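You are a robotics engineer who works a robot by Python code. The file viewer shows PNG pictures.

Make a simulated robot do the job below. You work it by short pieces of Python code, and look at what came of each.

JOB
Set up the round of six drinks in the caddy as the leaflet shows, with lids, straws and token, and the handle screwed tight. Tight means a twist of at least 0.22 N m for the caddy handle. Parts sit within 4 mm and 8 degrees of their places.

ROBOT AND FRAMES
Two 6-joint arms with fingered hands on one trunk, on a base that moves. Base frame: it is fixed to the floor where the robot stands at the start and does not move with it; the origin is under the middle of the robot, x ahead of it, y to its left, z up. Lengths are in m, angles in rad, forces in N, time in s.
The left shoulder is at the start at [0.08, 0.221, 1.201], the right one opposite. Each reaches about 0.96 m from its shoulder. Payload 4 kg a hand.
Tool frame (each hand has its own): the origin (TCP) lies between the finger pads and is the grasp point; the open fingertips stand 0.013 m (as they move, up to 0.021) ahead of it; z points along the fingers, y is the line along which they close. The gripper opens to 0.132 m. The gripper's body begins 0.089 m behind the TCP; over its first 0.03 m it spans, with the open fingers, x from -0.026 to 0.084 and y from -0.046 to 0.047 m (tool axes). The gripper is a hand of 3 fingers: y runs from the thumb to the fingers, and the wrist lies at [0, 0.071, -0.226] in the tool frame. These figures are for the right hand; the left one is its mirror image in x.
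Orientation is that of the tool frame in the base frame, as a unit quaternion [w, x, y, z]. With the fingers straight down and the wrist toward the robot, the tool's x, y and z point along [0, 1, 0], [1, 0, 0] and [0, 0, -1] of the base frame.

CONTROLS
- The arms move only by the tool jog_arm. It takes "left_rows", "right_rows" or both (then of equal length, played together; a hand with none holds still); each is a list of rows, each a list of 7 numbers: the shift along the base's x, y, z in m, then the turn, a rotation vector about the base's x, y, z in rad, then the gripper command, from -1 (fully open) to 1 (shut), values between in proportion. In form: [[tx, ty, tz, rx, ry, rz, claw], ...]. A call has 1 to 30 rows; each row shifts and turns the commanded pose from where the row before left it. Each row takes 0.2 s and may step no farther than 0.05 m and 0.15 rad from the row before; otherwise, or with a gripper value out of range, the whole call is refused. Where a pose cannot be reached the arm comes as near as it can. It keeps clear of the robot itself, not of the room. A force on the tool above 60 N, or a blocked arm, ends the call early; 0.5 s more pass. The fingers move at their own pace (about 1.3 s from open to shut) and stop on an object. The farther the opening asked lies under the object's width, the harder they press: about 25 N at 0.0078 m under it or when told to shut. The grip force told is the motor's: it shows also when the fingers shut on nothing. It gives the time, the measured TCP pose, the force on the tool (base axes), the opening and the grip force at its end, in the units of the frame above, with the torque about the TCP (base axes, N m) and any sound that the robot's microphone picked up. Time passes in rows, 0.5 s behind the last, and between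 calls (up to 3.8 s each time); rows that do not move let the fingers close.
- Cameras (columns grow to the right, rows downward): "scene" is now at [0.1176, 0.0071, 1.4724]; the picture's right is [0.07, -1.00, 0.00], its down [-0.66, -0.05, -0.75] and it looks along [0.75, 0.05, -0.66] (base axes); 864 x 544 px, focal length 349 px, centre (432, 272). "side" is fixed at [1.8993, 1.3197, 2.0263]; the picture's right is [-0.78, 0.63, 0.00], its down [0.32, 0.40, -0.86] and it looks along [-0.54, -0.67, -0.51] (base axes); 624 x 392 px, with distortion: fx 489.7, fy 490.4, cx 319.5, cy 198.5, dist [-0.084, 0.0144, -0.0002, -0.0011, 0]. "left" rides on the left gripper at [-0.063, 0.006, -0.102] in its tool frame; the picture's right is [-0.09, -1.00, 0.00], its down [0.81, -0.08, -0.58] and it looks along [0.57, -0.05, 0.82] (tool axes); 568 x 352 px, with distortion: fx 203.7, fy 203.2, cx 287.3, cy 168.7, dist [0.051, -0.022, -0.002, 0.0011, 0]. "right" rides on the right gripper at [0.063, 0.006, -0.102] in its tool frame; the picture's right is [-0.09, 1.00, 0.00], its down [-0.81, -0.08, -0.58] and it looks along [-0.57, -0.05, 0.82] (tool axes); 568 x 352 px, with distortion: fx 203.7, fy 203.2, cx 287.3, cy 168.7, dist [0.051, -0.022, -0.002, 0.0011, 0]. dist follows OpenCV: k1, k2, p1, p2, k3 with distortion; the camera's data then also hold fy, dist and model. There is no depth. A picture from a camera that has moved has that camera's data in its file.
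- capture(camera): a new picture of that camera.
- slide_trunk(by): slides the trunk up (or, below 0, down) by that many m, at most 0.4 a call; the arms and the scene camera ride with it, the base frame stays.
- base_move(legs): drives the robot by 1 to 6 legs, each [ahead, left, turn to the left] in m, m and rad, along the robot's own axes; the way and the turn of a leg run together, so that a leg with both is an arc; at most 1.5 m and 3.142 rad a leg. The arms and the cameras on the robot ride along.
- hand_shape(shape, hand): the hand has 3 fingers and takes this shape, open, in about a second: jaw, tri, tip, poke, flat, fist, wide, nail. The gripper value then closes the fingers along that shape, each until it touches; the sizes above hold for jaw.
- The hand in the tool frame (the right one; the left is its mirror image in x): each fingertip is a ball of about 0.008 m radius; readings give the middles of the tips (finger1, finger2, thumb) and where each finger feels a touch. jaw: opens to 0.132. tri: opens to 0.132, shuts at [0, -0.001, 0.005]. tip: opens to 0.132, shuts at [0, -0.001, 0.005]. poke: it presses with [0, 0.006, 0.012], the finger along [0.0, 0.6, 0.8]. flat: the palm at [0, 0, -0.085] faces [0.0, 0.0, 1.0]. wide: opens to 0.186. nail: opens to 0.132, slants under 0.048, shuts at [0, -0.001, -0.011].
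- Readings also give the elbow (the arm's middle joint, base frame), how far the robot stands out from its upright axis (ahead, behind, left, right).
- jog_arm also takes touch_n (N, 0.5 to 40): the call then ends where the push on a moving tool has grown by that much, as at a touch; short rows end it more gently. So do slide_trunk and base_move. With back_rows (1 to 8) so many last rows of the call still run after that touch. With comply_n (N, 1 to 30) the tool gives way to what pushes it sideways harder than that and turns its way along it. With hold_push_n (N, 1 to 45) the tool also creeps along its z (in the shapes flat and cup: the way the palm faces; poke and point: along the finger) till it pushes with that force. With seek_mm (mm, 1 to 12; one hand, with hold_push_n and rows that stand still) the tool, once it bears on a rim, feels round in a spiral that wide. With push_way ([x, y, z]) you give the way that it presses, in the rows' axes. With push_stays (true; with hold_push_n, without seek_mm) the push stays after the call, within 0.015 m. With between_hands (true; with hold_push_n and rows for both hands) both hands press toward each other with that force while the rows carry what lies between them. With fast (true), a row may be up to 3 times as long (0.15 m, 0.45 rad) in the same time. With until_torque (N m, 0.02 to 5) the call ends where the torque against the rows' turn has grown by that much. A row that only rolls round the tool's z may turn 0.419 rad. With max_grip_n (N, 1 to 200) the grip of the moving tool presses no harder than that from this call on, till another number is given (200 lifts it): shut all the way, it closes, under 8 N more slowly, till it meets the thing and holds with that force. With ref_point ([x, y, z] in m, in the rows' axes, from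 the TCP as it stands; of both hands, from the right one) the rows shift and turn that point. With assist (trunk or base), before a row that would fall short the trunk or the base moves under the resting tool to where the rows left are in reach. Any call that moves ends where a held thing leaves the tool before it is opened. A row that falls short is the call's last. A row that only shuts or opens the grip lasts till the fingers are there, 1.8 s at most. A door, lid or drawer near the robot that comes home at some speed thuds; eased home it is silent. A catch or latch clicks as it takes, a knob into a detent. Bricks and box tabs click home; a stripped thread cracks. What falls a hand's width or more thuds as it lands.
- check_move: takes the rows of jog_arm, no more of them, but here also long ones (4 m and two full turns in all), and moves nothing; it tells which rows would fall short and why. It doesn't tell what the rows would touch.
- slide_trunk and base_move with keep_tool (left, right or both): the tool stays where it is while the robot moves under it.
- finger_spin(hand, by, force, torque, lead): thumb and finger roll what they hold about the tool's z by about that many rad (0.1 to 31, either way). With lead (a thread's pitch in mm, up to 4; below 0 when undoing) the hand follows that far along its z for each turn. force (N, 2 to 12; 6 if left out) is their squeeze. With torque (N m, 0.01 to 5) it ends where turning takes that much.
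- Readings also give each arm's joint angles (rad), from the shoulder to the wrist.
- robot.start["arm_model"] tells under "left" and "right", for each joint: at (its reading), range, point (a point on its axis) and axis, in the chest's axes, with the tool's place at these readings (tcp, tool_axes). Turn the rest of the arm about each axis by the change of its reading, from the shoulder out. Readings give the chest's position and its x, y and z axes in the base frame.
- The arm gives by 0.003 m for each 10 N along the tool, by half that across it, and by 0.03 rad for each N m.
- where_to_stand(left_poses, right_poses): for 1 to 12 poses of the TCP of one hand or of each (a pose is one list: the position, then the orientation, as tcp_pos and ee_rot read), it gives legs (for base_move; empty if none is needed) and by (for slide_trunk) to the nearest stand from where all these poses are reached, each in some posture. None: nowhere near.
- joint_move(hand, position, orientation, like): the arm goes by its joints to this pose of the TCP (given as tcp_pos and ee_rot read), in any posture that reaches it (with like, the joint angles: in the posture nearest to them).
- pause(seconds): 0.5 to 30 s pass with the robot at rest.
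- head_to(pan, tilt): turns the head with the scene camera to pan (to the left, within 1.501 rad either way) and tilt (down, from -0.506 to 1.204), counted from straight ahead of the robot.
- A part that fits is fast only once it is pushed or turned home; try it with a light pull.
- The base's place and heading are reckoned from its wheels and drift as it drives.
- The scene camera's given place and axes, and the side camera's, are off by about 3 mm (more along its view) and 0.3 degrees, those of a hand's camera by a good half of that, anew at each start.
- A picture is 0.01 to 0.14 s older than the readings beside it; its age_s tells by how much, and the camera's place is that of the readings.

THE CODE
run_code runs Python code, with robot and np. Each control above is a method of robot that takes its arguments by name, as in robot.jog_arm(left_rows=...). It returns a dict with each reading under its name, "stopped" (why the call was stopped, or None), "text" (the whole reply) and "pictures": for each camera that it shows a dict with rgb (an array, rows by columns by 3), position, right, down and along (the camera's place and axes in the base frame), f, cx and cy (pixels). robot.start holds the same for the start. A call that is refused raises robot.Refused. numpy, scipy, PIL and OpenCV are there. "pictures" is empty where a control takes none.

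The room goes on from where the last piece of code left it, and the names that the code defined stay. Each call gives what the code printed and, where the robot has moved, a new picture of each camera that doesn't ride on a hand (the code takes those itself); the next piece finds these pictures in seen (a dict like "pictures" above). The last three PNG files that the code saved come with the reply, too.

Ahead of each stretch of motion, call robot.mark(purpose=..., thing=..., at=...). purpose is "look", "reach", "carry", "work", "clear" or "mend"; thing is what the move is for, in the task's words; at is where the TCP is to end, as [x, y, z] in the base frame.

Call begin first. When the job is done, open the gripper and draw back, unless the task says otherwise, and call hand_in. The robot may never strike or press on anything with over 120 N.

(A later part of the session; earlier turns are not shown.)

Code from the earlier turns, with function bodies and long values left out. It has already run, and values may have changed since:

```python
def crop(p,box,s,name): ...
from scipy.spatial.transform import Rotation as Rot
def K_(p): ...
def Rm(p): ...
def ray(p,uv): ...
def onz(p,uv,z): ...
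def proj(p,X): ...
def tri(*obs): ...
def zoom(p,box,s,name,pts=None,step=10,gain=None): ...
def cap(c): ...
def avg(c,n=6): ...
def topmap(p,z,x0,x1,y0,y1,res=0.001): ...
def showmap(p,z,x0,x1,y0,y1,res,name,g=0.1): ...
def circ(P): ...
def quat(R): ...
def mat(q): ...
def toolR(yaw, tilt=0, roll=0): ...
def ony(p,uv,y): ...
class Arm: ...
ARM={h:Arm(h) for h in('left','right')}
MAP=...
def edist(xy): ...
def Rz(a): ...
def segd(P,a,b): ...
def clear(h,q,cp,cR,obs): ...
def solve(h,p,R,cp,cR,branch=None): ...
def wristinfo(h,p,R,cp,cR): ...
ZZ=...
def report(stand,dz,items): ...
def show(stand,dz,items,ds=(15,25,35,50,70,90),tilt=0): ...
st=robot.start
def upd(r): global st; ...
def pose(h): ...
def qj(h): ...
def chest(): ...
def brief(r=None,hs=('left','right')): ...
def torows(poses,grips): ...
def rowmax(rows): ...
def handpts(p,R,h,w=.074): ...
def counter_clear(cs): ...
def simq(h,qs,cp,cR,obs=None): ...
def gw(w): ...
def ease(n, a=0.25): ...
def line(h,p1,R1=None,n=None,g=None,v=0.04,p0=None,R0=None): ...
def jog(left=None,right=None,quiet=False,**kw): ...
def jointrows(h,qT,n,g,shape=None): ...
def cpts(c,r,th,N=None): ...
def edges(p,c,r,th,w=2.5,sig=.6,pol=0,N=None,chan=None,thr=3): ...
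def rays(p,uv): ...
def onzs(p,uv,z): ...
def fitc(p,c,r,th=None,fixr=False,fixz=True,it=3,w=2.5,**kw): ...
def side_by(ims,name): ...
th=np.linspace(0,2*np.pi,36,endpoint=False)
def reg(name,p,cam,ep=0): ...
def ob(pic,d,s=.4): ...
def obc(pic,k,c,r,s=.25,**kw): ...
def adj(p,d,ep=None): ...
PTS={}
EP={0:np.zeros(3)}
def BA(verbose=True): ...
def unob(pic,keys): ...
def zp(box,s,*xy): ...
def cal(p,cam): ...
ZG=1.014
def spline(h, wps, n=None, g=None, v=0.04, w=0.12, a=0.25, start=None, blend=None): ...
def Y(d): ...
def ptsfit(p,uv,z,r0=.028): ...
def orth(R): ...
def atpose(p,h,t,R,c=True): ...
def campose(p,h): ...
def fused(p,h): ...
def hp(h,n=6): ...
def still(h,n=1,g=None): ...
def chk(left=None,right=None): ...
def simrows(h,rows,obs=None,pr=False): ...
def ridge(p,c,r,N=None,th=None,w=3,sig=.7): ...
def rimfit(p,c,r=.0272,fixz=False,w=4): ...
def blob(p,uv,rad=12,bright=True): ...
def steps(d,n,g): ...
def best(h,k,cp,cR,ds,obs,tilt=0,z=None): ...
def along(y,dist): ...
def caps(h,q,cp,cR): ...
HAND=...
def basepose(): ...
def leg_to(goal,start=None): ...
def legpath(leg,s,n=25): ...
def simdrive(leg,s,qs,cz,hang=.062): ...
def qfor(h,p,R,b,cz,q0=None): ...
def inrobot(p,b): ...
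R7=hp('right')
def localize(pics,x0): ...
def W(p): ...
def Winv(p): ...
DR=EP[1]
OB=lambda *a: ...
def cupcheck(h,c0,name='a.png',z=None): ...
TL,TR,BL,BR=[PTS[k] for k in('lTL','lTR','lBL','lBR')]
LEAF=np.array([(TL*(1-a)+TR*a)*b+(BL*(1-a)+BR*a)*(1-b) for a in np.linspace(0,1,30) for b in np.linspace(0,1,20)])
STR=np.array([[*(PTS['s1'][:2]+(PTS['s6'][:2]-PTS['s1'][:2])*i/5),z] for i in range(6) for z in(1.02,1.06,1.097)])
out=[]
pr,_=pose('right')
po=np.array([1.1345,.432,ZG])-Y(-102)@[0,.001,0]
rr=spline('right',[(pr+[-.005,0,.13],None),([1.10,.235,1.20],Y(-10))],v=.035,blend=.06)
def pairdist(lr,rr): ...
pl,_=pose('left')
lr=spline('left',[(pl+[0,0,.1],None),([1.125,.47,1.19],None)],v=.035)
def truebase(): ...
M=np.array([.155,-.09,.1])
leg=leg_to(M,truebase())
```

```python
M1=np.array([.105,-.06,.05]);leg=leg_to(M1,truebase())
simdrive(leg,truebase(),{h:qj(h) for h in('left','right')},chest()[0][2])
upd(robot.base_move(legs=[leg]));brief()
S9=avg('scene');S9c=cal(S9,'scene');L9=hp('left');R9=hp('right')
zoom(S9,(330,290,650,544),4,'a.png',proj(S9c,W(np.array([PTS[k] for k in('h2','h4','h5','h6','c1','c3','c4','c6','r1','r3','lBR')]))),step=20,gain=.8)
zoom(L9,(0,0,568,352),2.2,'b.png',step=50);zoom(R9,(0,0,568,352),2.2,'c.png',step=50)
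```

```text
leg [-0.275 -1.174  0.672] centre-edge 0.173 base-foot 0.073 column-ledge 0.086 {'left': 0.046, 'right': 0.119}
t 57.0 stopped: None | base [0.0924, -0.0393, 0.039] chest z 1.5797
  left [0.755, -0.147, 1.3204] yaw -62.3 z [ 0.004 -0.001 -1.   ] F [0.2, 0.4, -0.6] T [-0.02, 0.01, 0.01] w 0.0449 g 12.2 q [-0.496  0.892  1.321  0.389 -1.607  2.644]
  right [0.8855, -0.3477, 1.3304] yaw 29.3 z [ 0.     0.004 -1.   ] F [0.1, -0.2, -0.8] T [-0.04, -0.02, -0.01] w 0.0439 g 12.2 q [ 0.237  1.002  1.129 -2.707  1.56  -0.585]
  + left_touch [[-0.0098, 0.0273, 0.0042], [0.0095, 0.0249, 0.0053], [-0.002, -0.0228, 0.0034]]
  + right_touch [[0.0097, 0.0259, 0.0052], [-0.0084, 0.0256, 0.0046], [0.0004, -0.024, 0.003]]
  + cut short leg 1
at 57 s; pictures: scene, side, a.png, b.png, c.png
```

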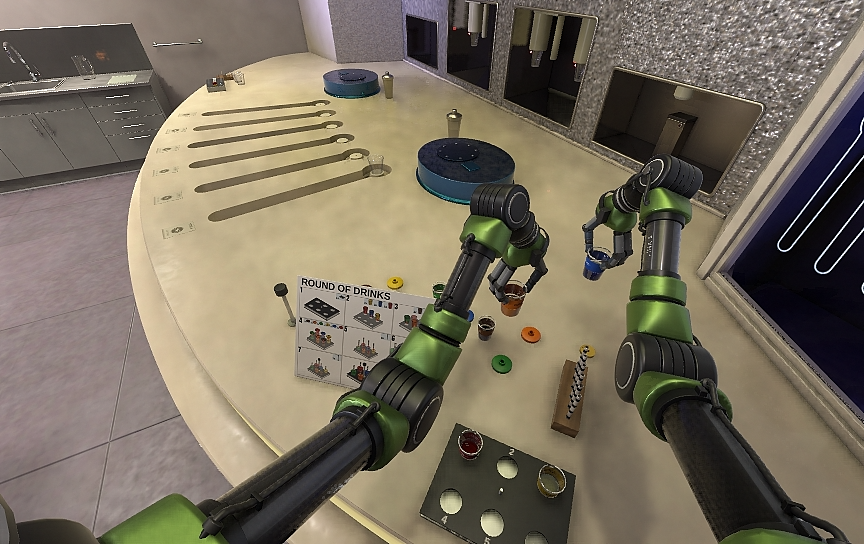

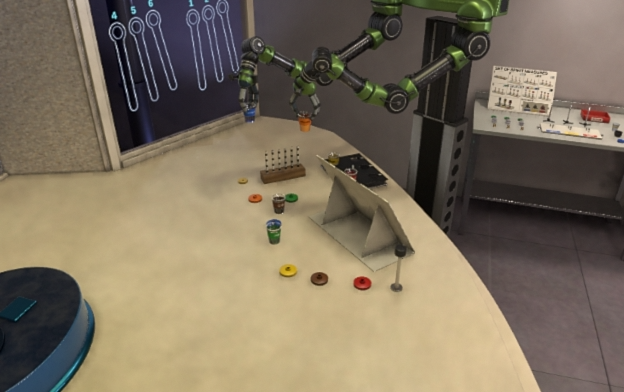

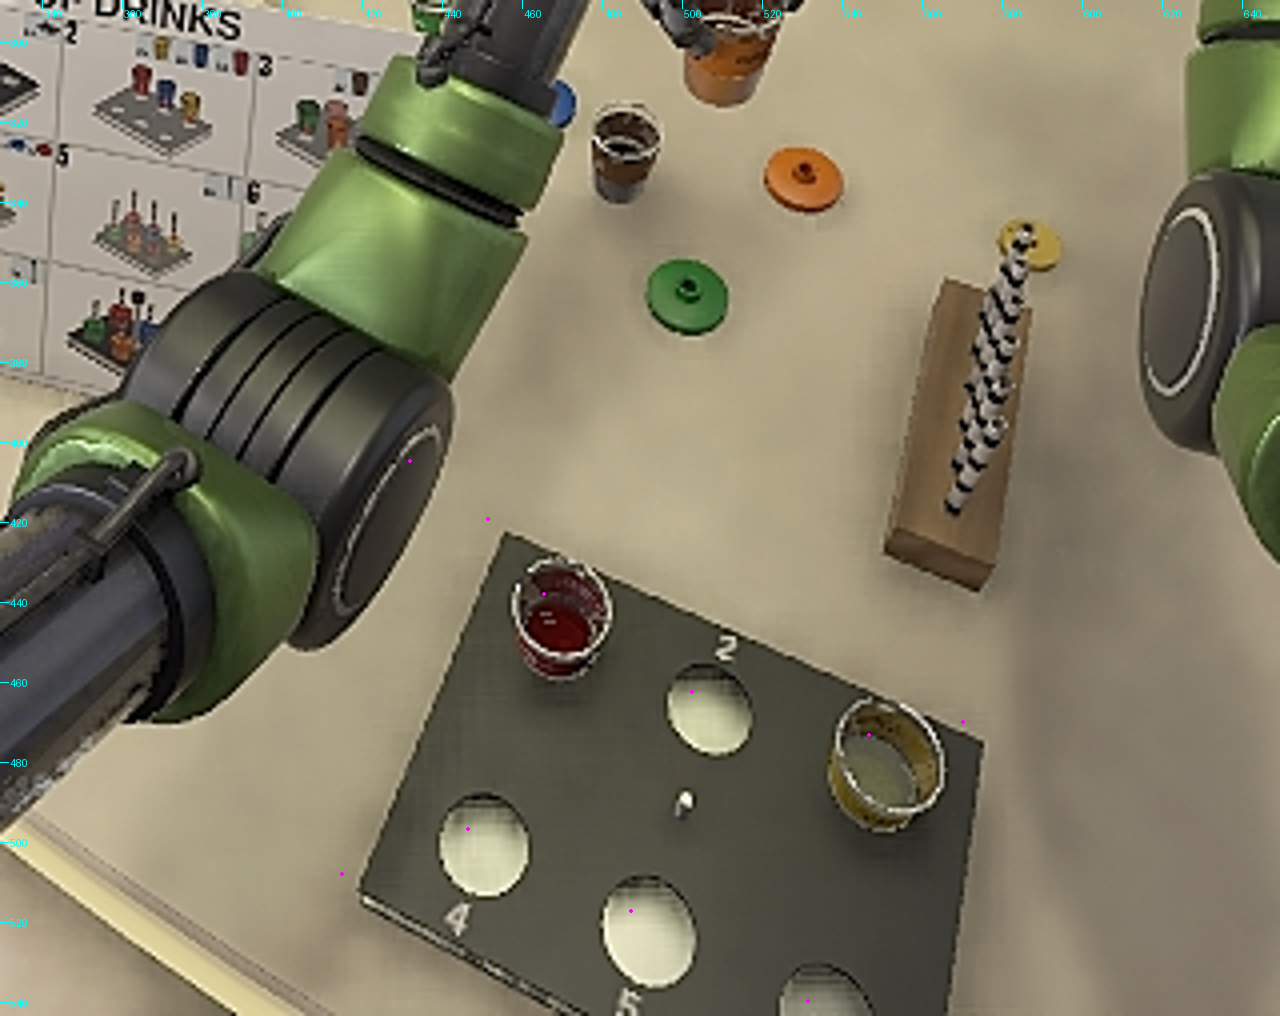

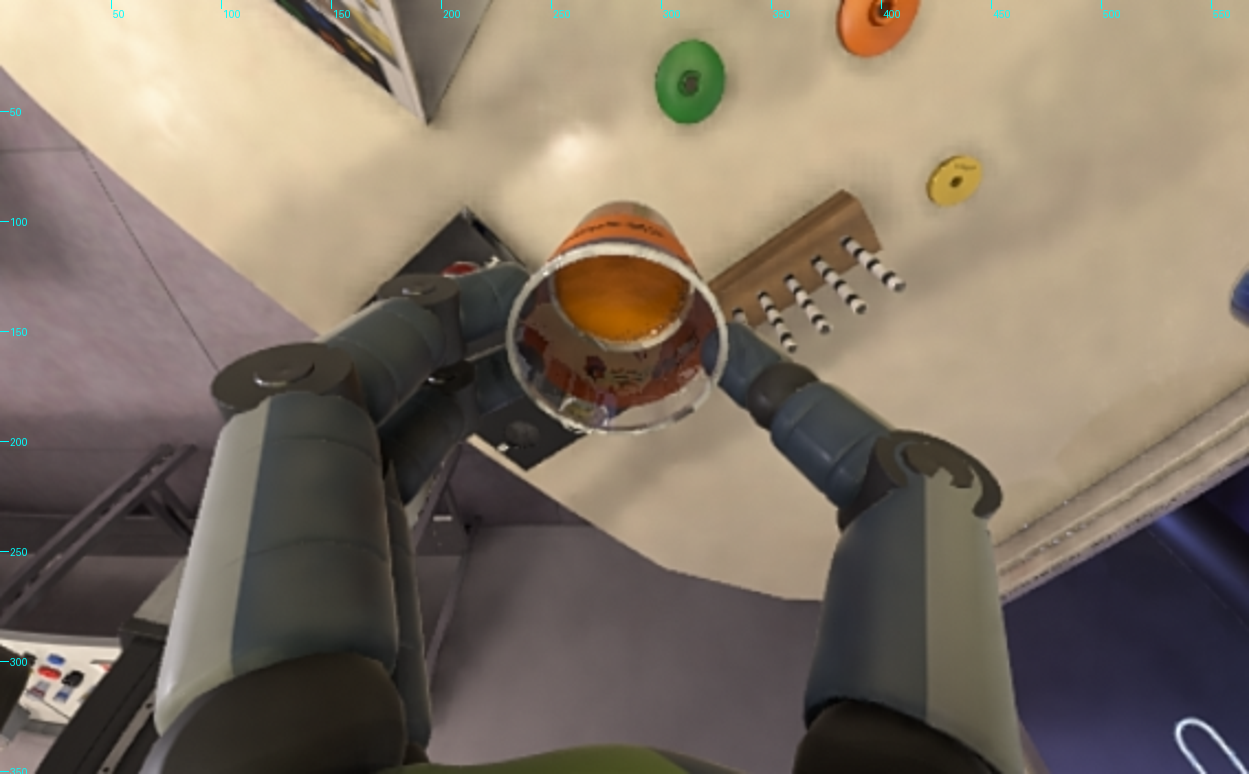

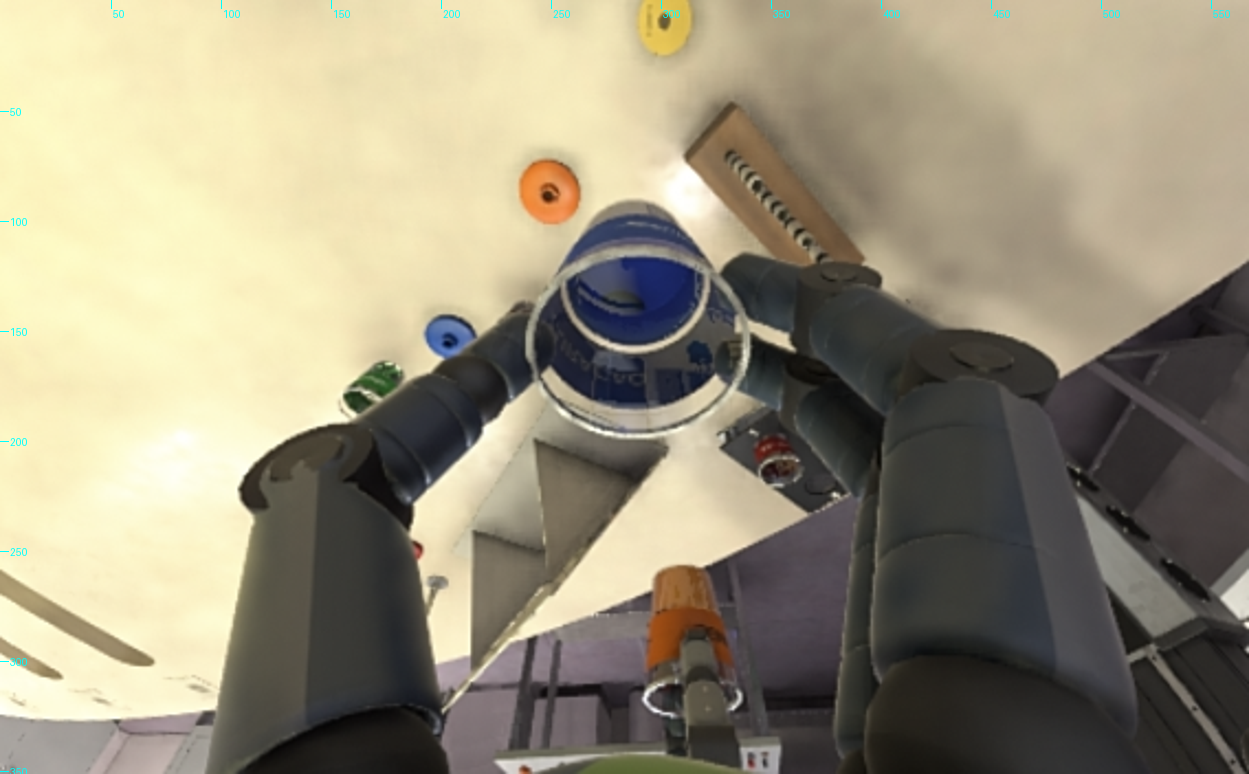

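```python
print(st['text'])
reg('S9',S9,'scene',2);reg('L9',L9['raw'],'left',2);reg('R9',R9['raw'],'right',2)
ob('S9',dict(zip(['c1','c3','c4','glid','olid','rk1','rk2','studtop','h2','h4','h5','r1','r3','brown'],zp((330,290),4,(505,532),(984,742),(359,890),(689,286),(806,169),(892,527),(994,566),(685,800),(709,709),(484,845),(648,931),(562,607),(890,756),(626,128)))),.45)
ob('L9',dict(zip(['glid','token','s6','s4','s3','c6','lBR'],zp((0,0),2.2,(690,82),(956,182),(899,286),(826,329),(792,348),(526,469),(428,124)))),.6)
ob('R9',dict(zip(['olid','token','blid','lBR','c1'],zp((0,0),2.2,(549,195),(665,21),(450,343),(667,450),(720,448)))),.6)
EP[2]=localize(['S9','L9','R9'],EP[1]);DR=EP[2];print(truebase())
```

```text
clock: 57.0
left_tcp_pos: [0.755, -0.147, 1.3204]
left_ee_rot: [0.002, -0.239, 0.971, -0.001]
left_force: [0.2, 0.4, -0.6]
left_torque: [-0.02, 0.01, 0.01]
left_width: 0.0449
left_grasp_force: 12.2
left_shape: jaw
left_fingertips: [[-0.0124, 0.0318, 0.0054], [0.0118, 0.0313, 0.0048], [0.0004, -0.0292, 0.0028]]
left_touch: [[-0.0098, 0.0273, 0.0042], [0.0095, 0.0249, 0.0053], [-0.002, -0.0228, 0.0034]]
left_joint angles: [-0.496, 0.892, 0.0, 1.321, 0.389, -1.607, 2.644]
left_elbow: [0.4481, 0.0469, 1.3748]
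right_tcp_pos: [0.8855, -0.3477, 1.3304]
right_ee_rot: [-0.002, 0.863, -0.505, -0.001]
right_force: [0.1, -0.2, -0.8]
right_torque: [-0.04, -0.02, -0.01]
right_width: 0.0439
right_grasp_force: 12.2
right_shape: jaw
right_fingertips: [[0.0125, 0.0311, 0.0046], [-0.0125, 0.0299, 0.0054], [0.0004, -0.0295, 0.0041]]
right_touch: [[0.0097, 0.0259, 0.0052], [-0.0084, 0.0256, 0.0046], [0.0004, -0.024, 0.003]]
right_joint angles: [0.237, 1.002, 0.0, 1.129, -2.707, 1.56, -0.585]
right_elbow: [0.5132, -0.3227, 1.4134]
trunk travel left (down, up): [-0.833, 0.007]
robot x, y, heading: [0.0924, -0.0393, 0.039]
stands out: [0.844, 0.29, 0.317, 0.43]
chest position: [0.1005, -0.0387, 1.5797]
chest axes: [[0.9992, 0.0397, -0.0042], [-0.0397, 0.9992, 0.0006], [0.0043, -0.0005, 1.0]]
head pan, tilt: [0.07, 0.723]
cut short: leg 1
drift [ 0.0328 -0.0137  0.0327] res [('L9', 'glid', [1.0, 0.9]), ('L9', 'c6', [0.3, 1.8]), ('R9', 'token', [0.7, 1.0]), ('R9', 'lBR', [1.8, 0.1])]
[ 0.1265 -0.0499  0.0717]
at 57 s; pictures: none, as the robot has not moved
```

```python
def toolpic(p,h): return atpose(p,h,np.zeros(3),np.eye(3))
def onx(p,uv,x):
    o,v=ray(p,uv);return o+v*(x-o[0])/v[0]
T=toolpic(R9,'right')
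print('closed on cup',[onx(T,uv,x).round(4) for uv,x in zip(zp((0,0),2.2,(840,277),(981,356),(826,372),(470,385),(308,460)),(.021,.022,-.003,.005,.012))])
T=toolpic(R7,'right')
print('open .081',[onx(T,uv,x).round(4) for uv,x in zip(zp((0,0),2.2,(913,275),(1050,368),(880,372),(402,388),(250,485)),(.021,.022,-.003,.005,.012))])
T=toolpic(R9,'right')
def finger_model(w):
    a=w/2+.008
    return a
zoom(R9,(100,90,500,352),3.2,'a.png',proj(T,np.array([[.012,.031,.005],[-.012,.030,.005],[0,-.0295,.004]]+[[x,y,z] for x in(.021,) for y in(.04,.05,.06,.07) for z in(0,-.01,-.02,-.03,-.04)])),step=20,gain=.7)
```

```text
closed on cup [array([ 0.021 ,  0.0444, -0.017 ]), array([ 0.022 ,  0.0517, -0.0484]), array([-0.003 ,  0.0457, -0.0162]), array([ 0.005 , -0.0347, -0.0218]), array([ 0.012 , -0.0508, -0.0494])]
open .081 [array([ 0.021 ,  0.0572, -0.0192]), array([ 0.022 ,  0.0579, -0.0523]), array([-0.003 ,  0.057 , -0.0178]), array([ 0.005 , -0.0503, -0.021 ]), array([ 0.012 , -0.0571, -0.054 ])]
at 57 s; pictures: a.png
```

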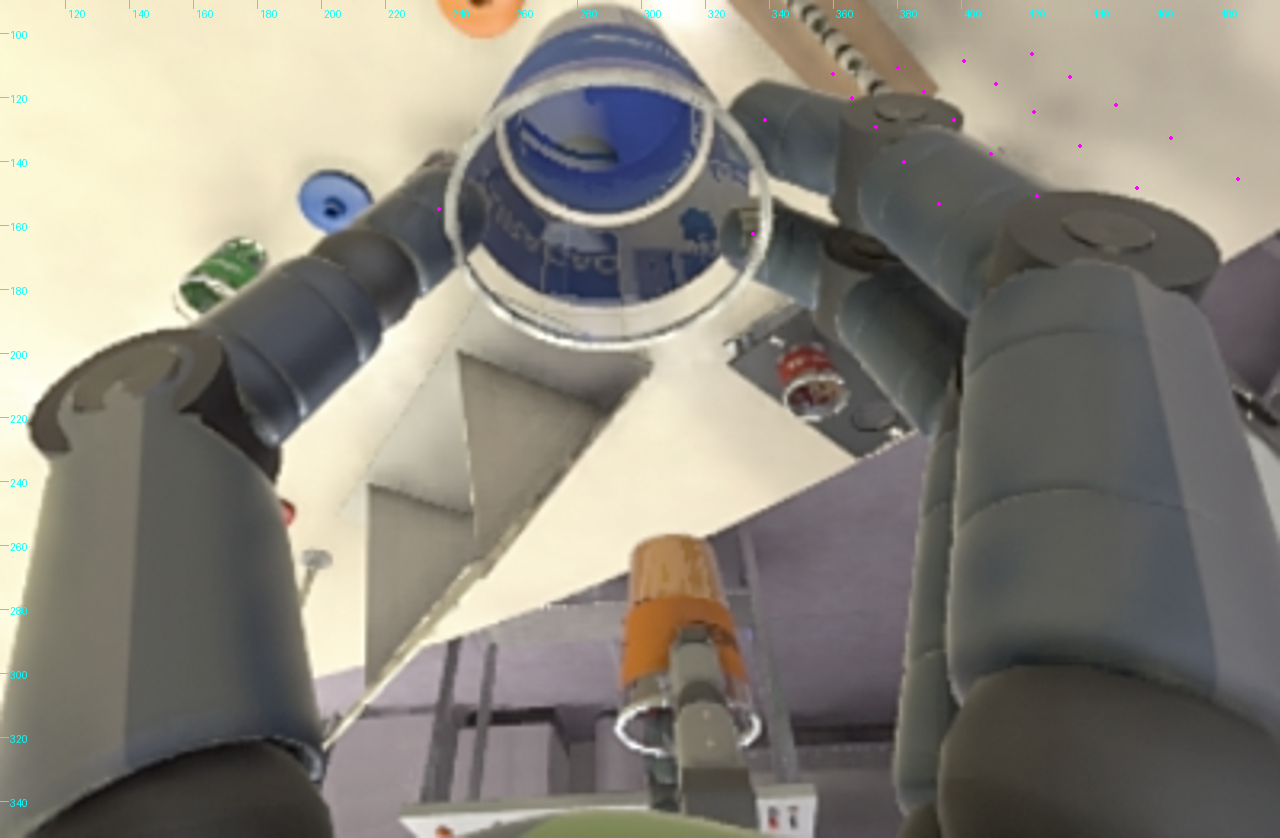

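```python
def Yw(d): return Y(d-np.degrees(DR[2]))   # yaw given in map axes
CUPS=lambda:np.array([[PTS[k][0]+.028*np.cos(a),PTS[k][1]+.028*np.sin(a),1.03] for k in FILLED for a in np.linspace(0,6.28,12)])
FILLED=['h1','h3']
S9c=cal(S9,'scene')
for k in('h2','h4','h5'):print(k,W(PTS[k]),fitc(S9c,W(PTS[k]),.024)[:3])
h2=W(PTS['h2'])[:2]-(Yw(45)@[-.001,.003,0])[:2]
rr=spline('right',[([*(h2+[.01,-.005]),1.14],Yw(45)),([*h2,1.063],None)],v=.04,blend=.05,n=17)
lr=spline('left',[(W([.60,.0,1.25]),Yw(-62)),(W([.46,.06,1.14]),Yw(-58))],v=.04,blend=.08,n=13)
simrows('right',rr,obs=OB(LEAF,STR));simrows('left',lr,obs=OB(LEAF,STR));pd=pairdist(lr,rr);print(pd)
if pd>.03 and chk(lr,rr):
    robot.mark(purpose='carry',thing='blue cup',at=[*h2,1.022])
    jog(left=lr,right=rr)
def holecheck(h,k,name='a.png',zr=-.0068):
    p=hp(h);t,R=p['t'],p['R'];cam=p['position']-t;a=np.arctan2(cam[1],cam[0])
    c,r,m,n=rimfit(p,t+R@[0,.002,0]-[0,0,zr],fixz=True,w=5);print('rim',c,round(r,4),round(m,2),n,'tool',R.T@(c-t))
    hc,_,m,e=fitc(p,W(PTS[k]),.0239,th=a+np.linspace(-1.5,1.5,50),w=4,fixr=True);print('hole',hc,round(m,2),len(e),'map',W(PTS[k]),'shift',hc[:2]-c[:2])
    zoom(p,(215,65,365,210),6.5,name,proj(p,np.r_[cpts(c,r,th),cpts(c-[0,0,.0665],.021,th),cpts(hc,.0239,th)]),gain=.7);return p,hc[:2]-c[:2]
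R10,sh=holecheck('right','h2')
```

```text
h2 [ 0.522  -0.1661  0.9845] (array([ 0.5225, -0.1664,  0.9845]), np.float64(0.023895179802436002), 0.2741776637555198)
h4 [ 0.441  -0.0421  0.9846] (array([ 0.4405, -0.0422,  0.9846]), np.float64(0.023180032550359223), 0.3909354253070346)
h5 [ 0.4118 -0.1292  0.985 ] (array([ 0.4109, -0.1294,  0.985 ]), np.float64(0.023099965214254347), 0.3106530932973327)
right 17 rows (np.float64(0.038), np.float64(0.021)) joint margin 0.10 clear 0.107 ikerr 0.0000 arm low 1.143 [-0.11 -0.21  2.14 -2.76  1.34 -0.58]
left 13 rows (np.float64(0.042), np.float64(0.016)) joint margin 0.12 clear 0.138 ikerr 0.0000 arm low 1.143 [-0.31 -0.29  2.45  0.47 -1.6   2.52]
0.127
t 61.7 stopped: None | base [0.0924, -0.0393, 0.039] chest z 1.5806
  left [0.428, 0.0566, 1.1378] yaw -59.9 z [-0.005 -0.003 -1.   ] F [0.0, -0.2, 0.6] T [0.0, -0.02, 0.0] w 0.0443 g 12.2 q [-0.325 -0.29   2.433  0.463 -1.597  2.527]
  right [0.5225, -0.1673, 1.0634] yaw 42.9 z [ 0.003  0.001 -1.   ] F [0.1, -0.5, 0.4] T [0.0, 0.01, -0.03] w 0.0438 g 11.5 q [-0.103 -0.22   2.147 -2.756  1.339 -0.583]
  + left_touch [[-0.0096, 0.0252, 0.0038], [0.0091, 0.0237, 0.0047], [-0.0023, -0.0238, 0.0031]]
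  + right_touch [[0.0093, 0.0257, 0.005], [-0.009, 0.0248, 0.0043], [-0.0002, -0.0243, 0.0029]]
  + left joints allow a turn about the tool's z of [0.698, -0.349]
  + right joints allow a turn about the tool's z of [0.175, -1.047]
rim [ 0.52   -0.1682  1.0706] 0.0272 0.21 90 tool [-0.0005  0.0021 -0.0068]
hole [ 0.5238 -0.167   0.9845] 0.16 50 map [ 0.522  -0.1661  0.9845] shift [0.0038 0.0012]
at 62 s; pictures: scene, side, a.png
```

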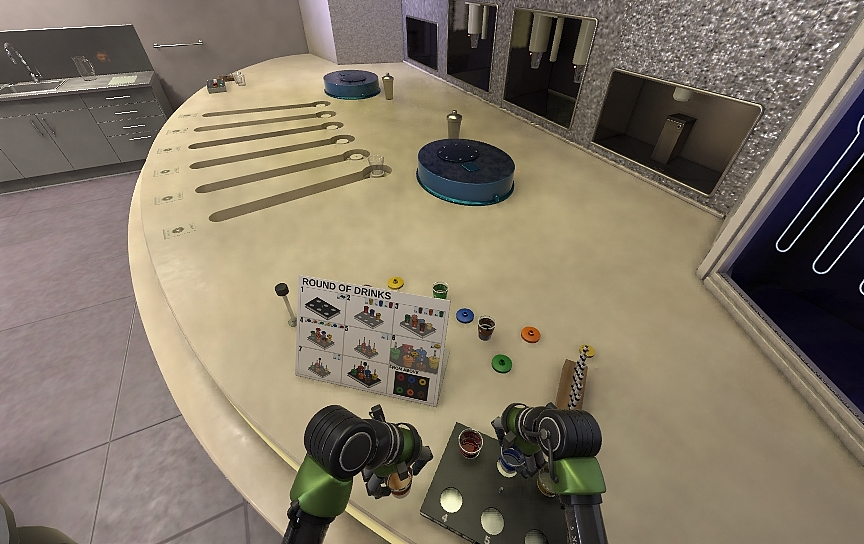

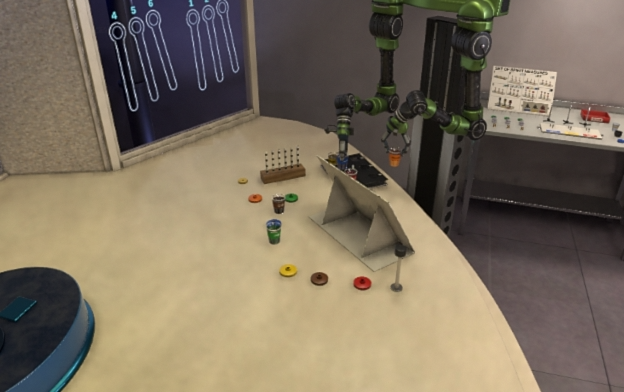

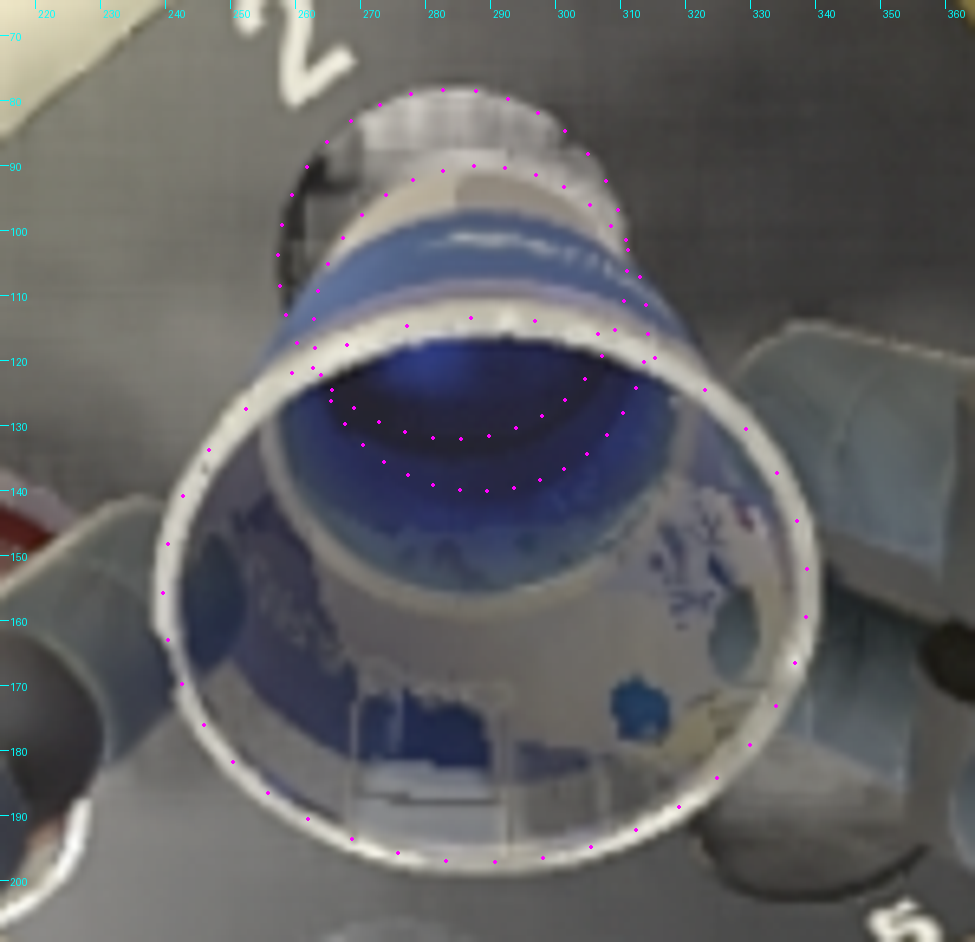

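```python
def lower_cup(h,sh,zend=1.018):
    z=pose(h)[0][2];d=z-zend
    rows=steps([sh[0],sh[1],-.010],2,1.)+steps([0,0,-(d-.010)],7,1.)
    jog(**{h:rows},touch_n=4)
lower_cup('right',sh*[.95,1])
p=hp('right');zoom(p,(150,50,430,250),3.6,'a.png',step=20,gain=.7)
```

```text
t 64.3 stopped: stopped in row 9 (right hand): the force on the tool changed by as much as was asked; the commanded pose now lies on the row's line, as far along as the tool got | base [0.0924, -0.0393, 0.039] chest z 1.5805
  right [0.5286, -0.1661, 1.0213] yaw 42.9 z [ 0.002 -0.001 -1.   ] F [-1.2, -0.4, 1.0] T [-0.03, 0.01, -0.03] w 0.0439 g 11.5 q [-0.106 -0.227  2.032 -2.744  1.223 -0.628]
  + left_touch [[-0.0096, 0.0264, 0.0035], [0.0088, 0.0242, 0.0048], [-0.0018, -0.0246, 0.0026]]
  + right_touch [[0.0095, 0.0262, 0.0041], [-0.0091, 0.0242, 0.0044], [-0.0002, -0.0238, 0.0033]]
  + right joints allow a turn about the tool's z of [0.175, -1.222]
  + stopped in row 9 (right hand) the force on the tool changed by as much as was asked; the commanded pose now lies on the row's line, as far along as the tool got
at 64 s; pictures: scene, side, a.png
```

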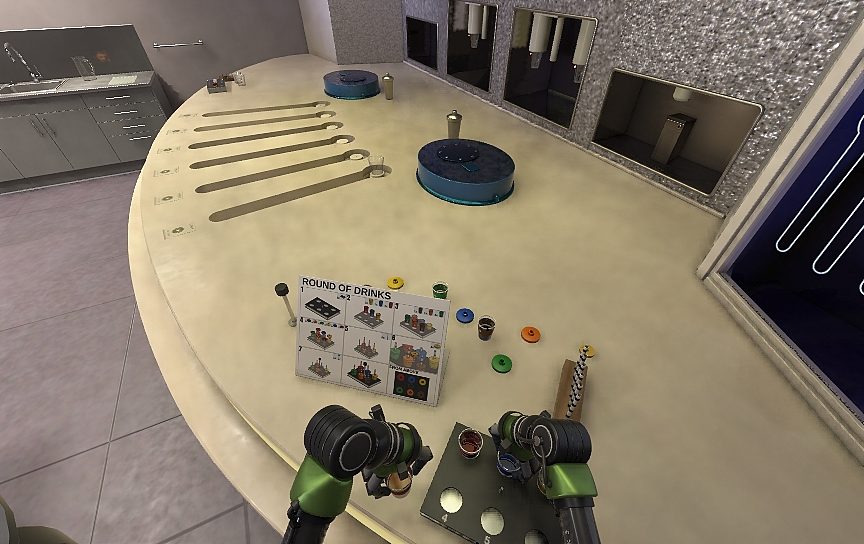

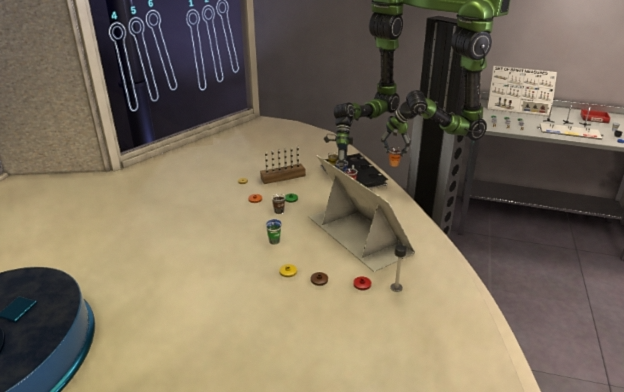

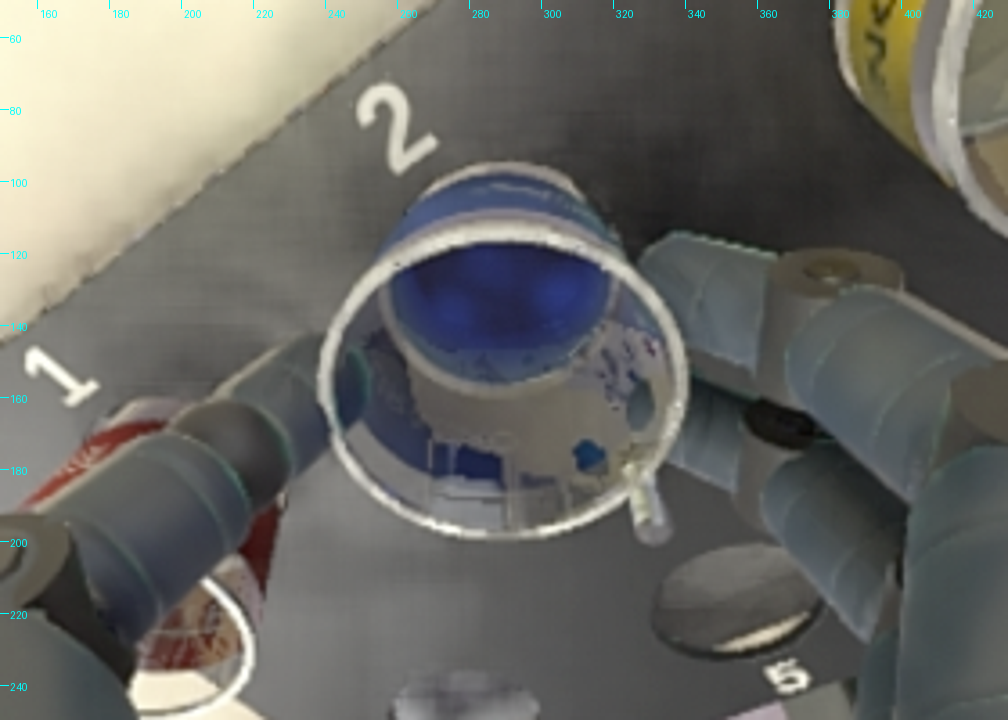

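```python
def standclear(b):
    cR=Rz(b[2])[:2,:2]
    return (round(min(edist(b[:2]+cR@c)+.19-.12 for c in([.17,.125],[.17,-.125])),3),round(min(edist(b[:2]+cR@c)-.118 for c in([-.03,.11],[-.03,-.11])),3))
out=[];ZZ['green']=1.006
for ye in np.arange(-.25,.01,.05):
  for dh in(.4,.55,.7,.85):
    xy,a=along(ye,.16+.07*abs(dh));cR=Rz(a+dh);b=np.r_[xy,a+dh]
    for dz in(.05,.1,.15,.2):
        cp=np.r_[xy,1.2022+dz]
        for tl in(30,35,40,45,50):
            bb=[x for x in best('right','green',cp,cR,(60,75,90,105),np.r_[LEAF,STR],tilt=np.radians(tl)) if x[1]<.70]
            if bb:
                bb=max(bb,key=lambda x:x[2]);out.append((bb[2],round(ye,2),dh,dz,tl,bb,b.round(3),standclear(b)))
for tl in(30,35,40,45,50):
    for dz in(.1,.15,.2):
        o=sorted([x for x in out if x[4]==tl and x[3]==dz],key=lambda x:-x[0])
        [print(x) for x in o[:1]]
for b in(truebase(),M):
  for tl in(35,45):print(tl,best('right','h4',np.r_[b[:2],1.58],Rz(b[2]),(30,45,60,75,90,105),LEAF,tilt=np.radians(tl),z=1.06))
```

```text
(0.029, np.float64(-0.05), 0.85, 0.1, 30, (90, np.float64(0.684), 0.029, 0.47, 14), array([0.144, 0.011, 0.569]), (np.float64(0.084), np.float64(0.04)))
(0.032, np.float64(-0.05), 0.85, 0.15, 30, (90, np.float64(0.693), 0.032, 0.48, 14), array([0.144, 0.011, 0.569]), (np.float64(0.084), np.float64(0.04)))
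(0.015, np.float64(-0.0), 0.85, 0.2, 30, (90, np.float64(0.682), 0.015, 0.49, 10), array([0.16 , 0.065, 0.551]), (np.float64(0.084), np.float64(0.04)))
(0.051, np.float64(-0.1), 0.85, 0.1, 35, (90, np.float64(0.694), 0.051, 0.5, 17), array([ 0.129, -0.043,  0.586]), (np.float64(0.084), np.float64(0.04)))
(0.042, np.float64(-0.05), 0.7, 0.15, 35, (90, np.float64(0.699), 0.042, 0.51, 16), array([0.154, 0.008, 0.419]), (np.float64(0.067), np.float64(0.045)))
(0.036, np.float64(-0.0), 0.85, 0.2, 35, (105, np.float64(0.695), 0.036, 0.53, 10), array([0.16 , 0.065, 0.551]), (np.float64(0.084), np.float64(0.04)))
(0.056, np.float64(-0.1), 0.85, 0.1, 40, (90, np.float64(0.681), 0.056, 0.51, 17), array([ 0.129, -0.043,  0.586]), (np.float64(0.084), np.float64(0.04)))
(0.057, np.float64(-0.05), 0.85, 0.15, 40, (105, np.float64(0.694), 0.057, 0.54, 14), array([0.144, 0.011, 0.569]), (np.float64(0.084), np.float64(0.04)))
(0.042, np.float64(-0.0), 0.85, 0.2, 40, (105, np.float64(0.685), 0.042, 0.55, 10), array([0.16 , 0.065, 0.551]), (np.float64(0.084), np.float64(0.04)))
(0.08, np.float64(-0.1), 0.85, 0.1, 45, (105, np.float64(0.698), 0.08, 0.57, 17), array([ 0.129, -0.043,  0.586]), (np.float64(0.084), np.float64(0.04)))
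(0.063, np.float64(-0.05), 0.85, 0.15, 45, (105, np.float64(0.685), 0.063, 0.57, 14), array([0.144, 0.011, 0.569]), (np.float64(0.084), np.float64(0.04)))
(0.057, np.float64(-0.0), 0.7, 0.2, 45, (105, np.float64(0.696), 0.057, 0.61, 12), array([0.17 , 0.062, 0.401]), (np.float64(0.068), np.float64(0.045)))
(0.086, np.float64(-0.1), 0.85, 0.1, 50, (105, np.float64(0.689), 0.086, 0.6, 17), array([ 0.129, -0.043,  0.586]), (np.float64(0.084), np.float64(0.04)))
(0.081, np.float64(-0.05), 0.7, 0.15, 50, (105, np.float64(0.697), 0.081, 0.59, 16), array([0.154, 0.008, 0.419]), (np.float64(0.067), np.float64(0.045)))
(0.07, np.float64(-0.05), 0.85, 0.2, 50, (105, np.float64(0.694), 0.07, 0.53, 14), array([0.144, 0.011, 0.569]), (np.float64(0.084), np.float64(0.04)))
35 [(60, np.float64(0.386), 0.294, 0.14, 41), (75, np.float64(0.39), 0.292, 0.35, 41), (90, np.float64(0.402), 0.29, 0.39, 41), (105, np.float64(0.421), 0.287, 0.25, 41)]
45 [(60, np.float64(0.397), 0.307, 0.05, 41), (75, np.float64(0.398), 0.306, 0.38, 41), (90, np.float64(0.409), 0.301, 0.42, 41), (105, np.float64(0.429), 0.293, 0.33, 41)]
35 [(60, np.float64(0.388), 0.293, 0.14, 49), (75, np.float64(0.391), 0.291, 0.36, 49), (90, np.float64(0.403), 0.289, 0.4, 49), (105, np.float64(0.422), 0.283, 0.26, 49)]
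45 [(60, np.float64(0.398), 0.307, 0.05, 49), (75, np.float64(0.399), 0.304, 0.38, 49), (90, np.float64(0.41), 0.297, 0.42, 49), (105, np.float64(0.43), 0.287, 0.34, 49)]
at 64 s; pictures: none, as the robot has not moved
```

```python
G=np.array([.145,.002,.55]);print(standclear(G),best('right','green',np.r_[G[:2],1.2022+.14],Rz(G[2]),(90,97,105),np.r_[LEAF,STR],tilt=np.radians(40)))
TILT=np.radians(40);RG=toolR(np.radians(14.5+97),0,TILT)
def via_stand(p,R,Gs,dzs):
    # pose now (odometry frame) that becomes map pose p,R once the base is at Gs and the trunk has moved by dzs
    b=basepose();pr=inrobot(p,Gs);return np.r_[b[:2]+Rz(b[2])[:2,:2]@pr[:2],p[2]-dzs],Rz(b[2]-Gs[2])@R
DZG=1.2022+.14-chest()[0][2]
ph,Rh=via_stand(np.array([1.045,.043,1.09]),RG,G,DZG);print(ph,DZG)
pr,_=pose('right');g=gw(.064)
rr=still('right',1,g)+spline('right',[(pr+[0,0,.085],None),(ph,Rh)],g=g,v=.045,blend=.05)
for i in range(6,len(rr)):rr[i][6]=gw(.085)
h5=W(PTS['h5'])[:2]-(Yw(-72)@[-.0005,.001,0])[:2]
lr=still('left',4)+spline('left',[([*h5,1.125],Yw(-72)),([*h5,1.063],None)],v=.035,blend=.05,n=len(rr)-4)
FILLED.append('h2')
simrows('right',rr,obs=OB(LEAF,STR));simrows('left',lr,obs=OB(LEAF,STR,CUPS()));pd=pairdist(lr,rr);print(pd)
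if pd>.03 and chk(lr,rr):
    robot.mark(purpose='carry',thing='orange cup',at=[*h5,1.022])
    jog(left=lr,right=rr)
    L10,sh=holecheck('left','h5')
```

```text
(np.float64(0.079), np.float64(0.039)) [(90, np.float64(0.669), 0.043, 0.52, 15), (97, np.float64(0.681), 0.054, 0.58, 15), (105, np.float64(0.696), 0.061, 0.54, 15)]
[ 0.8975 -0.4437  1.3283] -0.23829999999999996
right 19 rows (np.float64(0.041), np.float64(0.078)) joint margin 0.10 clear 0.067 ikerr 0.0000 arm low 1.144 [ 0.44  0.82  1.3  -2.3   1.62 -1.82]
left 19 rows (np.float64(0.02), np.float64(0.026)) joint margin 0.14 clear 0.056 ikerr 0.0000 arm low 1.144 [-0.86 -0.09  2.02  0.31 -1.3   2.69]
0.115
t 70.1 stopped: None | base [0.0925, -0.0393, 0.039] chest z 1.5802
  left [0.4119, -0.13, 1.0624] yaw -73.8 z [ 0.002  0.002 -1.   ] F [-0.8, 0.2, 0.0] T [-0.02, 0.0, 0.02] w 0.0443 g 12.1 q [-0.873 -0.101  2.035  0.295 -1.299  2.7  ]
  right [0.8964, -0.4422, 1.3276] yaw 82.5 z [ 0.637 -0.085 -0.766] F [0.4, -0.1, 0.3] T [0.01, 0.01, 0.02] w 0.0844 g 0.0 q [ 0.44   0.81   1.337 -2.292  1.634 -1.815]
  + left_touch [[-0.0106, 0.0261, 0.0032], [0.0091, 0.0246, 0.0043], [-0.0021, -0.0241, 0.0023]]
  + left joints allow a turn about the tool's z of [1.222, -0.175]
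  + right joints allow a turn about the tool's z of [1.396, -0.698]
rim [ 0.4138 -0.1274  1.07  ] 0.0268 0.1 62 tool [-0.0028  0.0018 -0.0068]
hole [ 0.4123 -0.1302  0.985 ] 0.16 40 map [ 0.4118 -0.1292  0.985 ] shift [-0.0015 -0.0028]
at 70 s; pictures: scene, side, a.png
```

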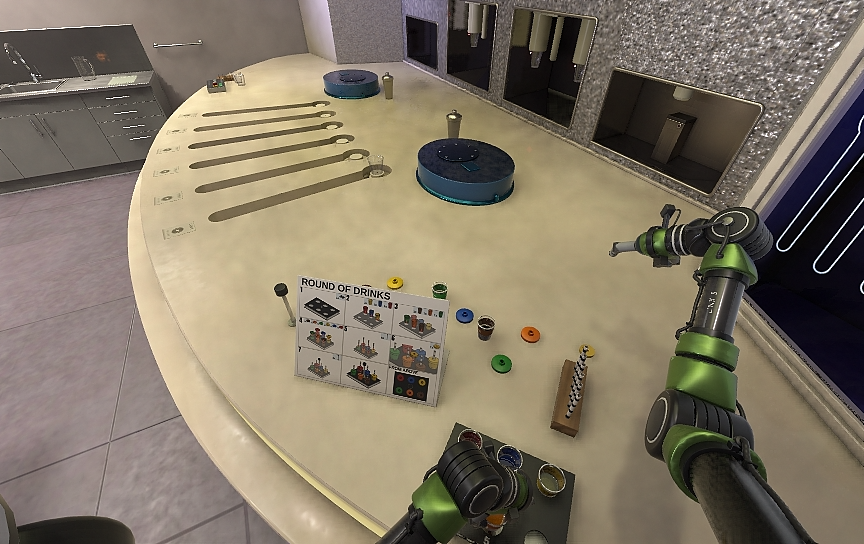

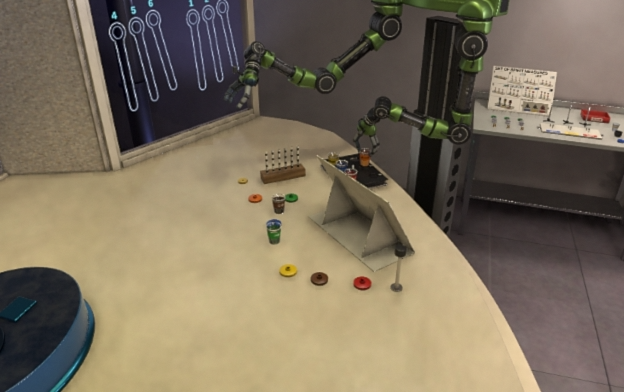

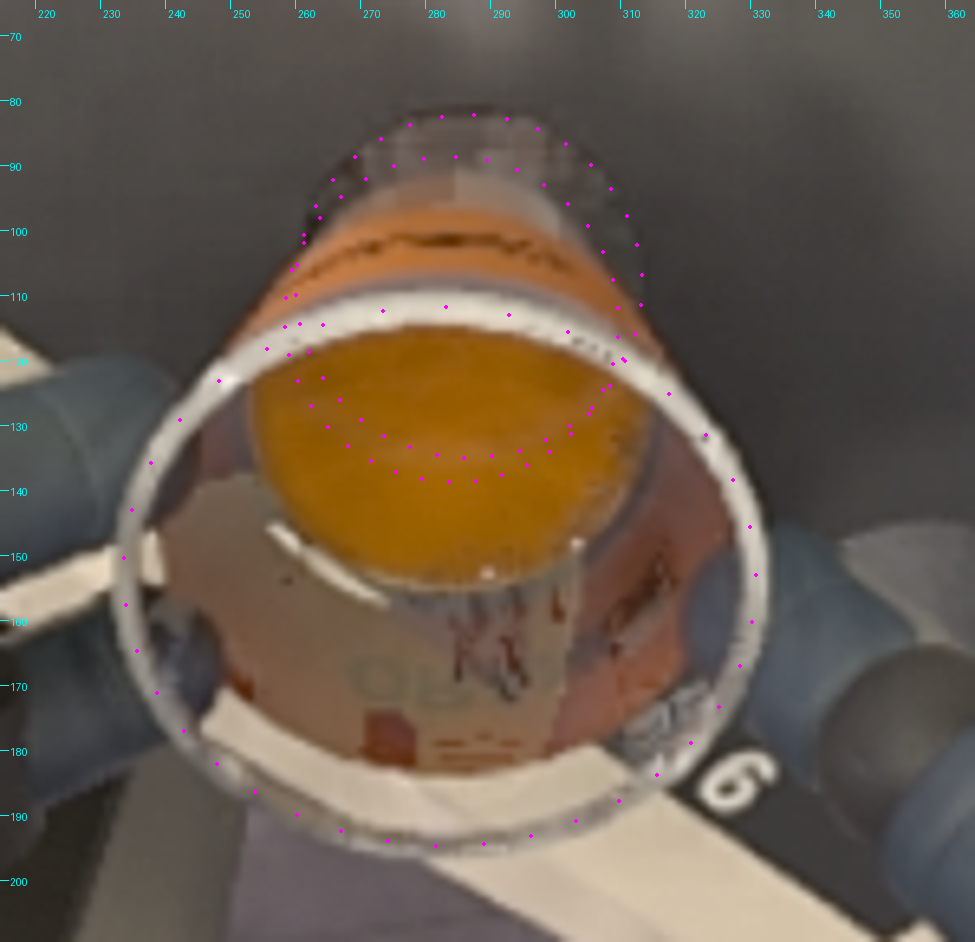

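```python
lower_cup('left',[-.0005,-.0024])
p=hp('left');zoom(p,(150,50,430,250),3.6,'a.png',step=20,gain=.7)
pk,Rk=via_stand(np.array([.56,.36,1.07]),Y(-15),G,DZG);print(pk,np.degrees(np.arctan2(-Rk[1,1],-Rk[0,1])))
pl,_=pose('left');g=gw(.064)
lr=still('left',1,g)+spline('left',[(pl+[0,0,.08],None),(pk,Rk)],g=g,v=.045,blend=.05)
FILLED.append('h5');simrows('left',lr,obs=OB(LEAF,STR))
Q={'left':qfor('left',pk,Rk,basepose(),chest()[0][2])[0],'right':qj('right')};print(Q)
simdrive(leg_to(G,truebase()),truebase(),Q,1.58,hang=.01)
simdrive([0,0,0],G,Q,1.342,hang=.01)
for h in Q: print(h,counter_clear(caps(h,Q[h],np.r_[G[:2],1.342],Rz(G[2]))))
```

```text
t 72.7 stopped: stopped in row 9 (left hand): the force on the tool changed by as much as was asked; the commanded pose now lies on the row's line, as far along as the tool got | base [0.0924, -0.0393, 0.039] chest z 1.5801
  left [0.4108, -0.1334, 1.0221] yaw -73.8 z [ 0.002  0.002 -1.   ] F [-0.3, 0.7, 0.0] T [0.02, 0.02, -0.01] w 0.0443 g 11.6 q [-0.88  -0.117  1.932  0.3   -1.183  2.67 ]
  + left_touch [[-0.009, 0.026, 0.0038], [0.0085, 0.0236, 0.0054], [-0.0023, -0.0239, 0.0024]]
  + left joints allow a turn about the tool's z of [1.396, -0.175]
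  + stopped in row 9 (left hand) the force on the tool changed by as much as was asked; the commanded pose now lies on the row's line, as far along as the tool got
[0.6295 0.07   1.3083] -44.27814333118506
left 14 rows (np.float64(0.043), np.float64(0.06)) joint margin 0.05 clear 0.154 ikerr 0.0000 arm low 1.143 [-0.19  0.47  2.11  0.42 -1.95  2.81]
{'left': array([-0.1908,  0.479 ,  2.0931,  0.4144, -1.9443,  2.8002]), 'right': array([ 0.44 ,  0.81 ,  1.335, -2.292,  1.634, -1.815])}
leg [0.034 0.044 0.478] centre-edge 0.215 base-foot 0.025 column-ledge 0.042 {'left': 0.161, 'right': 0.173}
leg [0 0 0] centre-edge 0.216 base-foot 0.030 column-ledge 0.042 {'left': 0.141, 'right': 0.021}
left 0.1317818497756415
right 0.09765629474632692
at 73 s; pictures: scene, side, a.png
```

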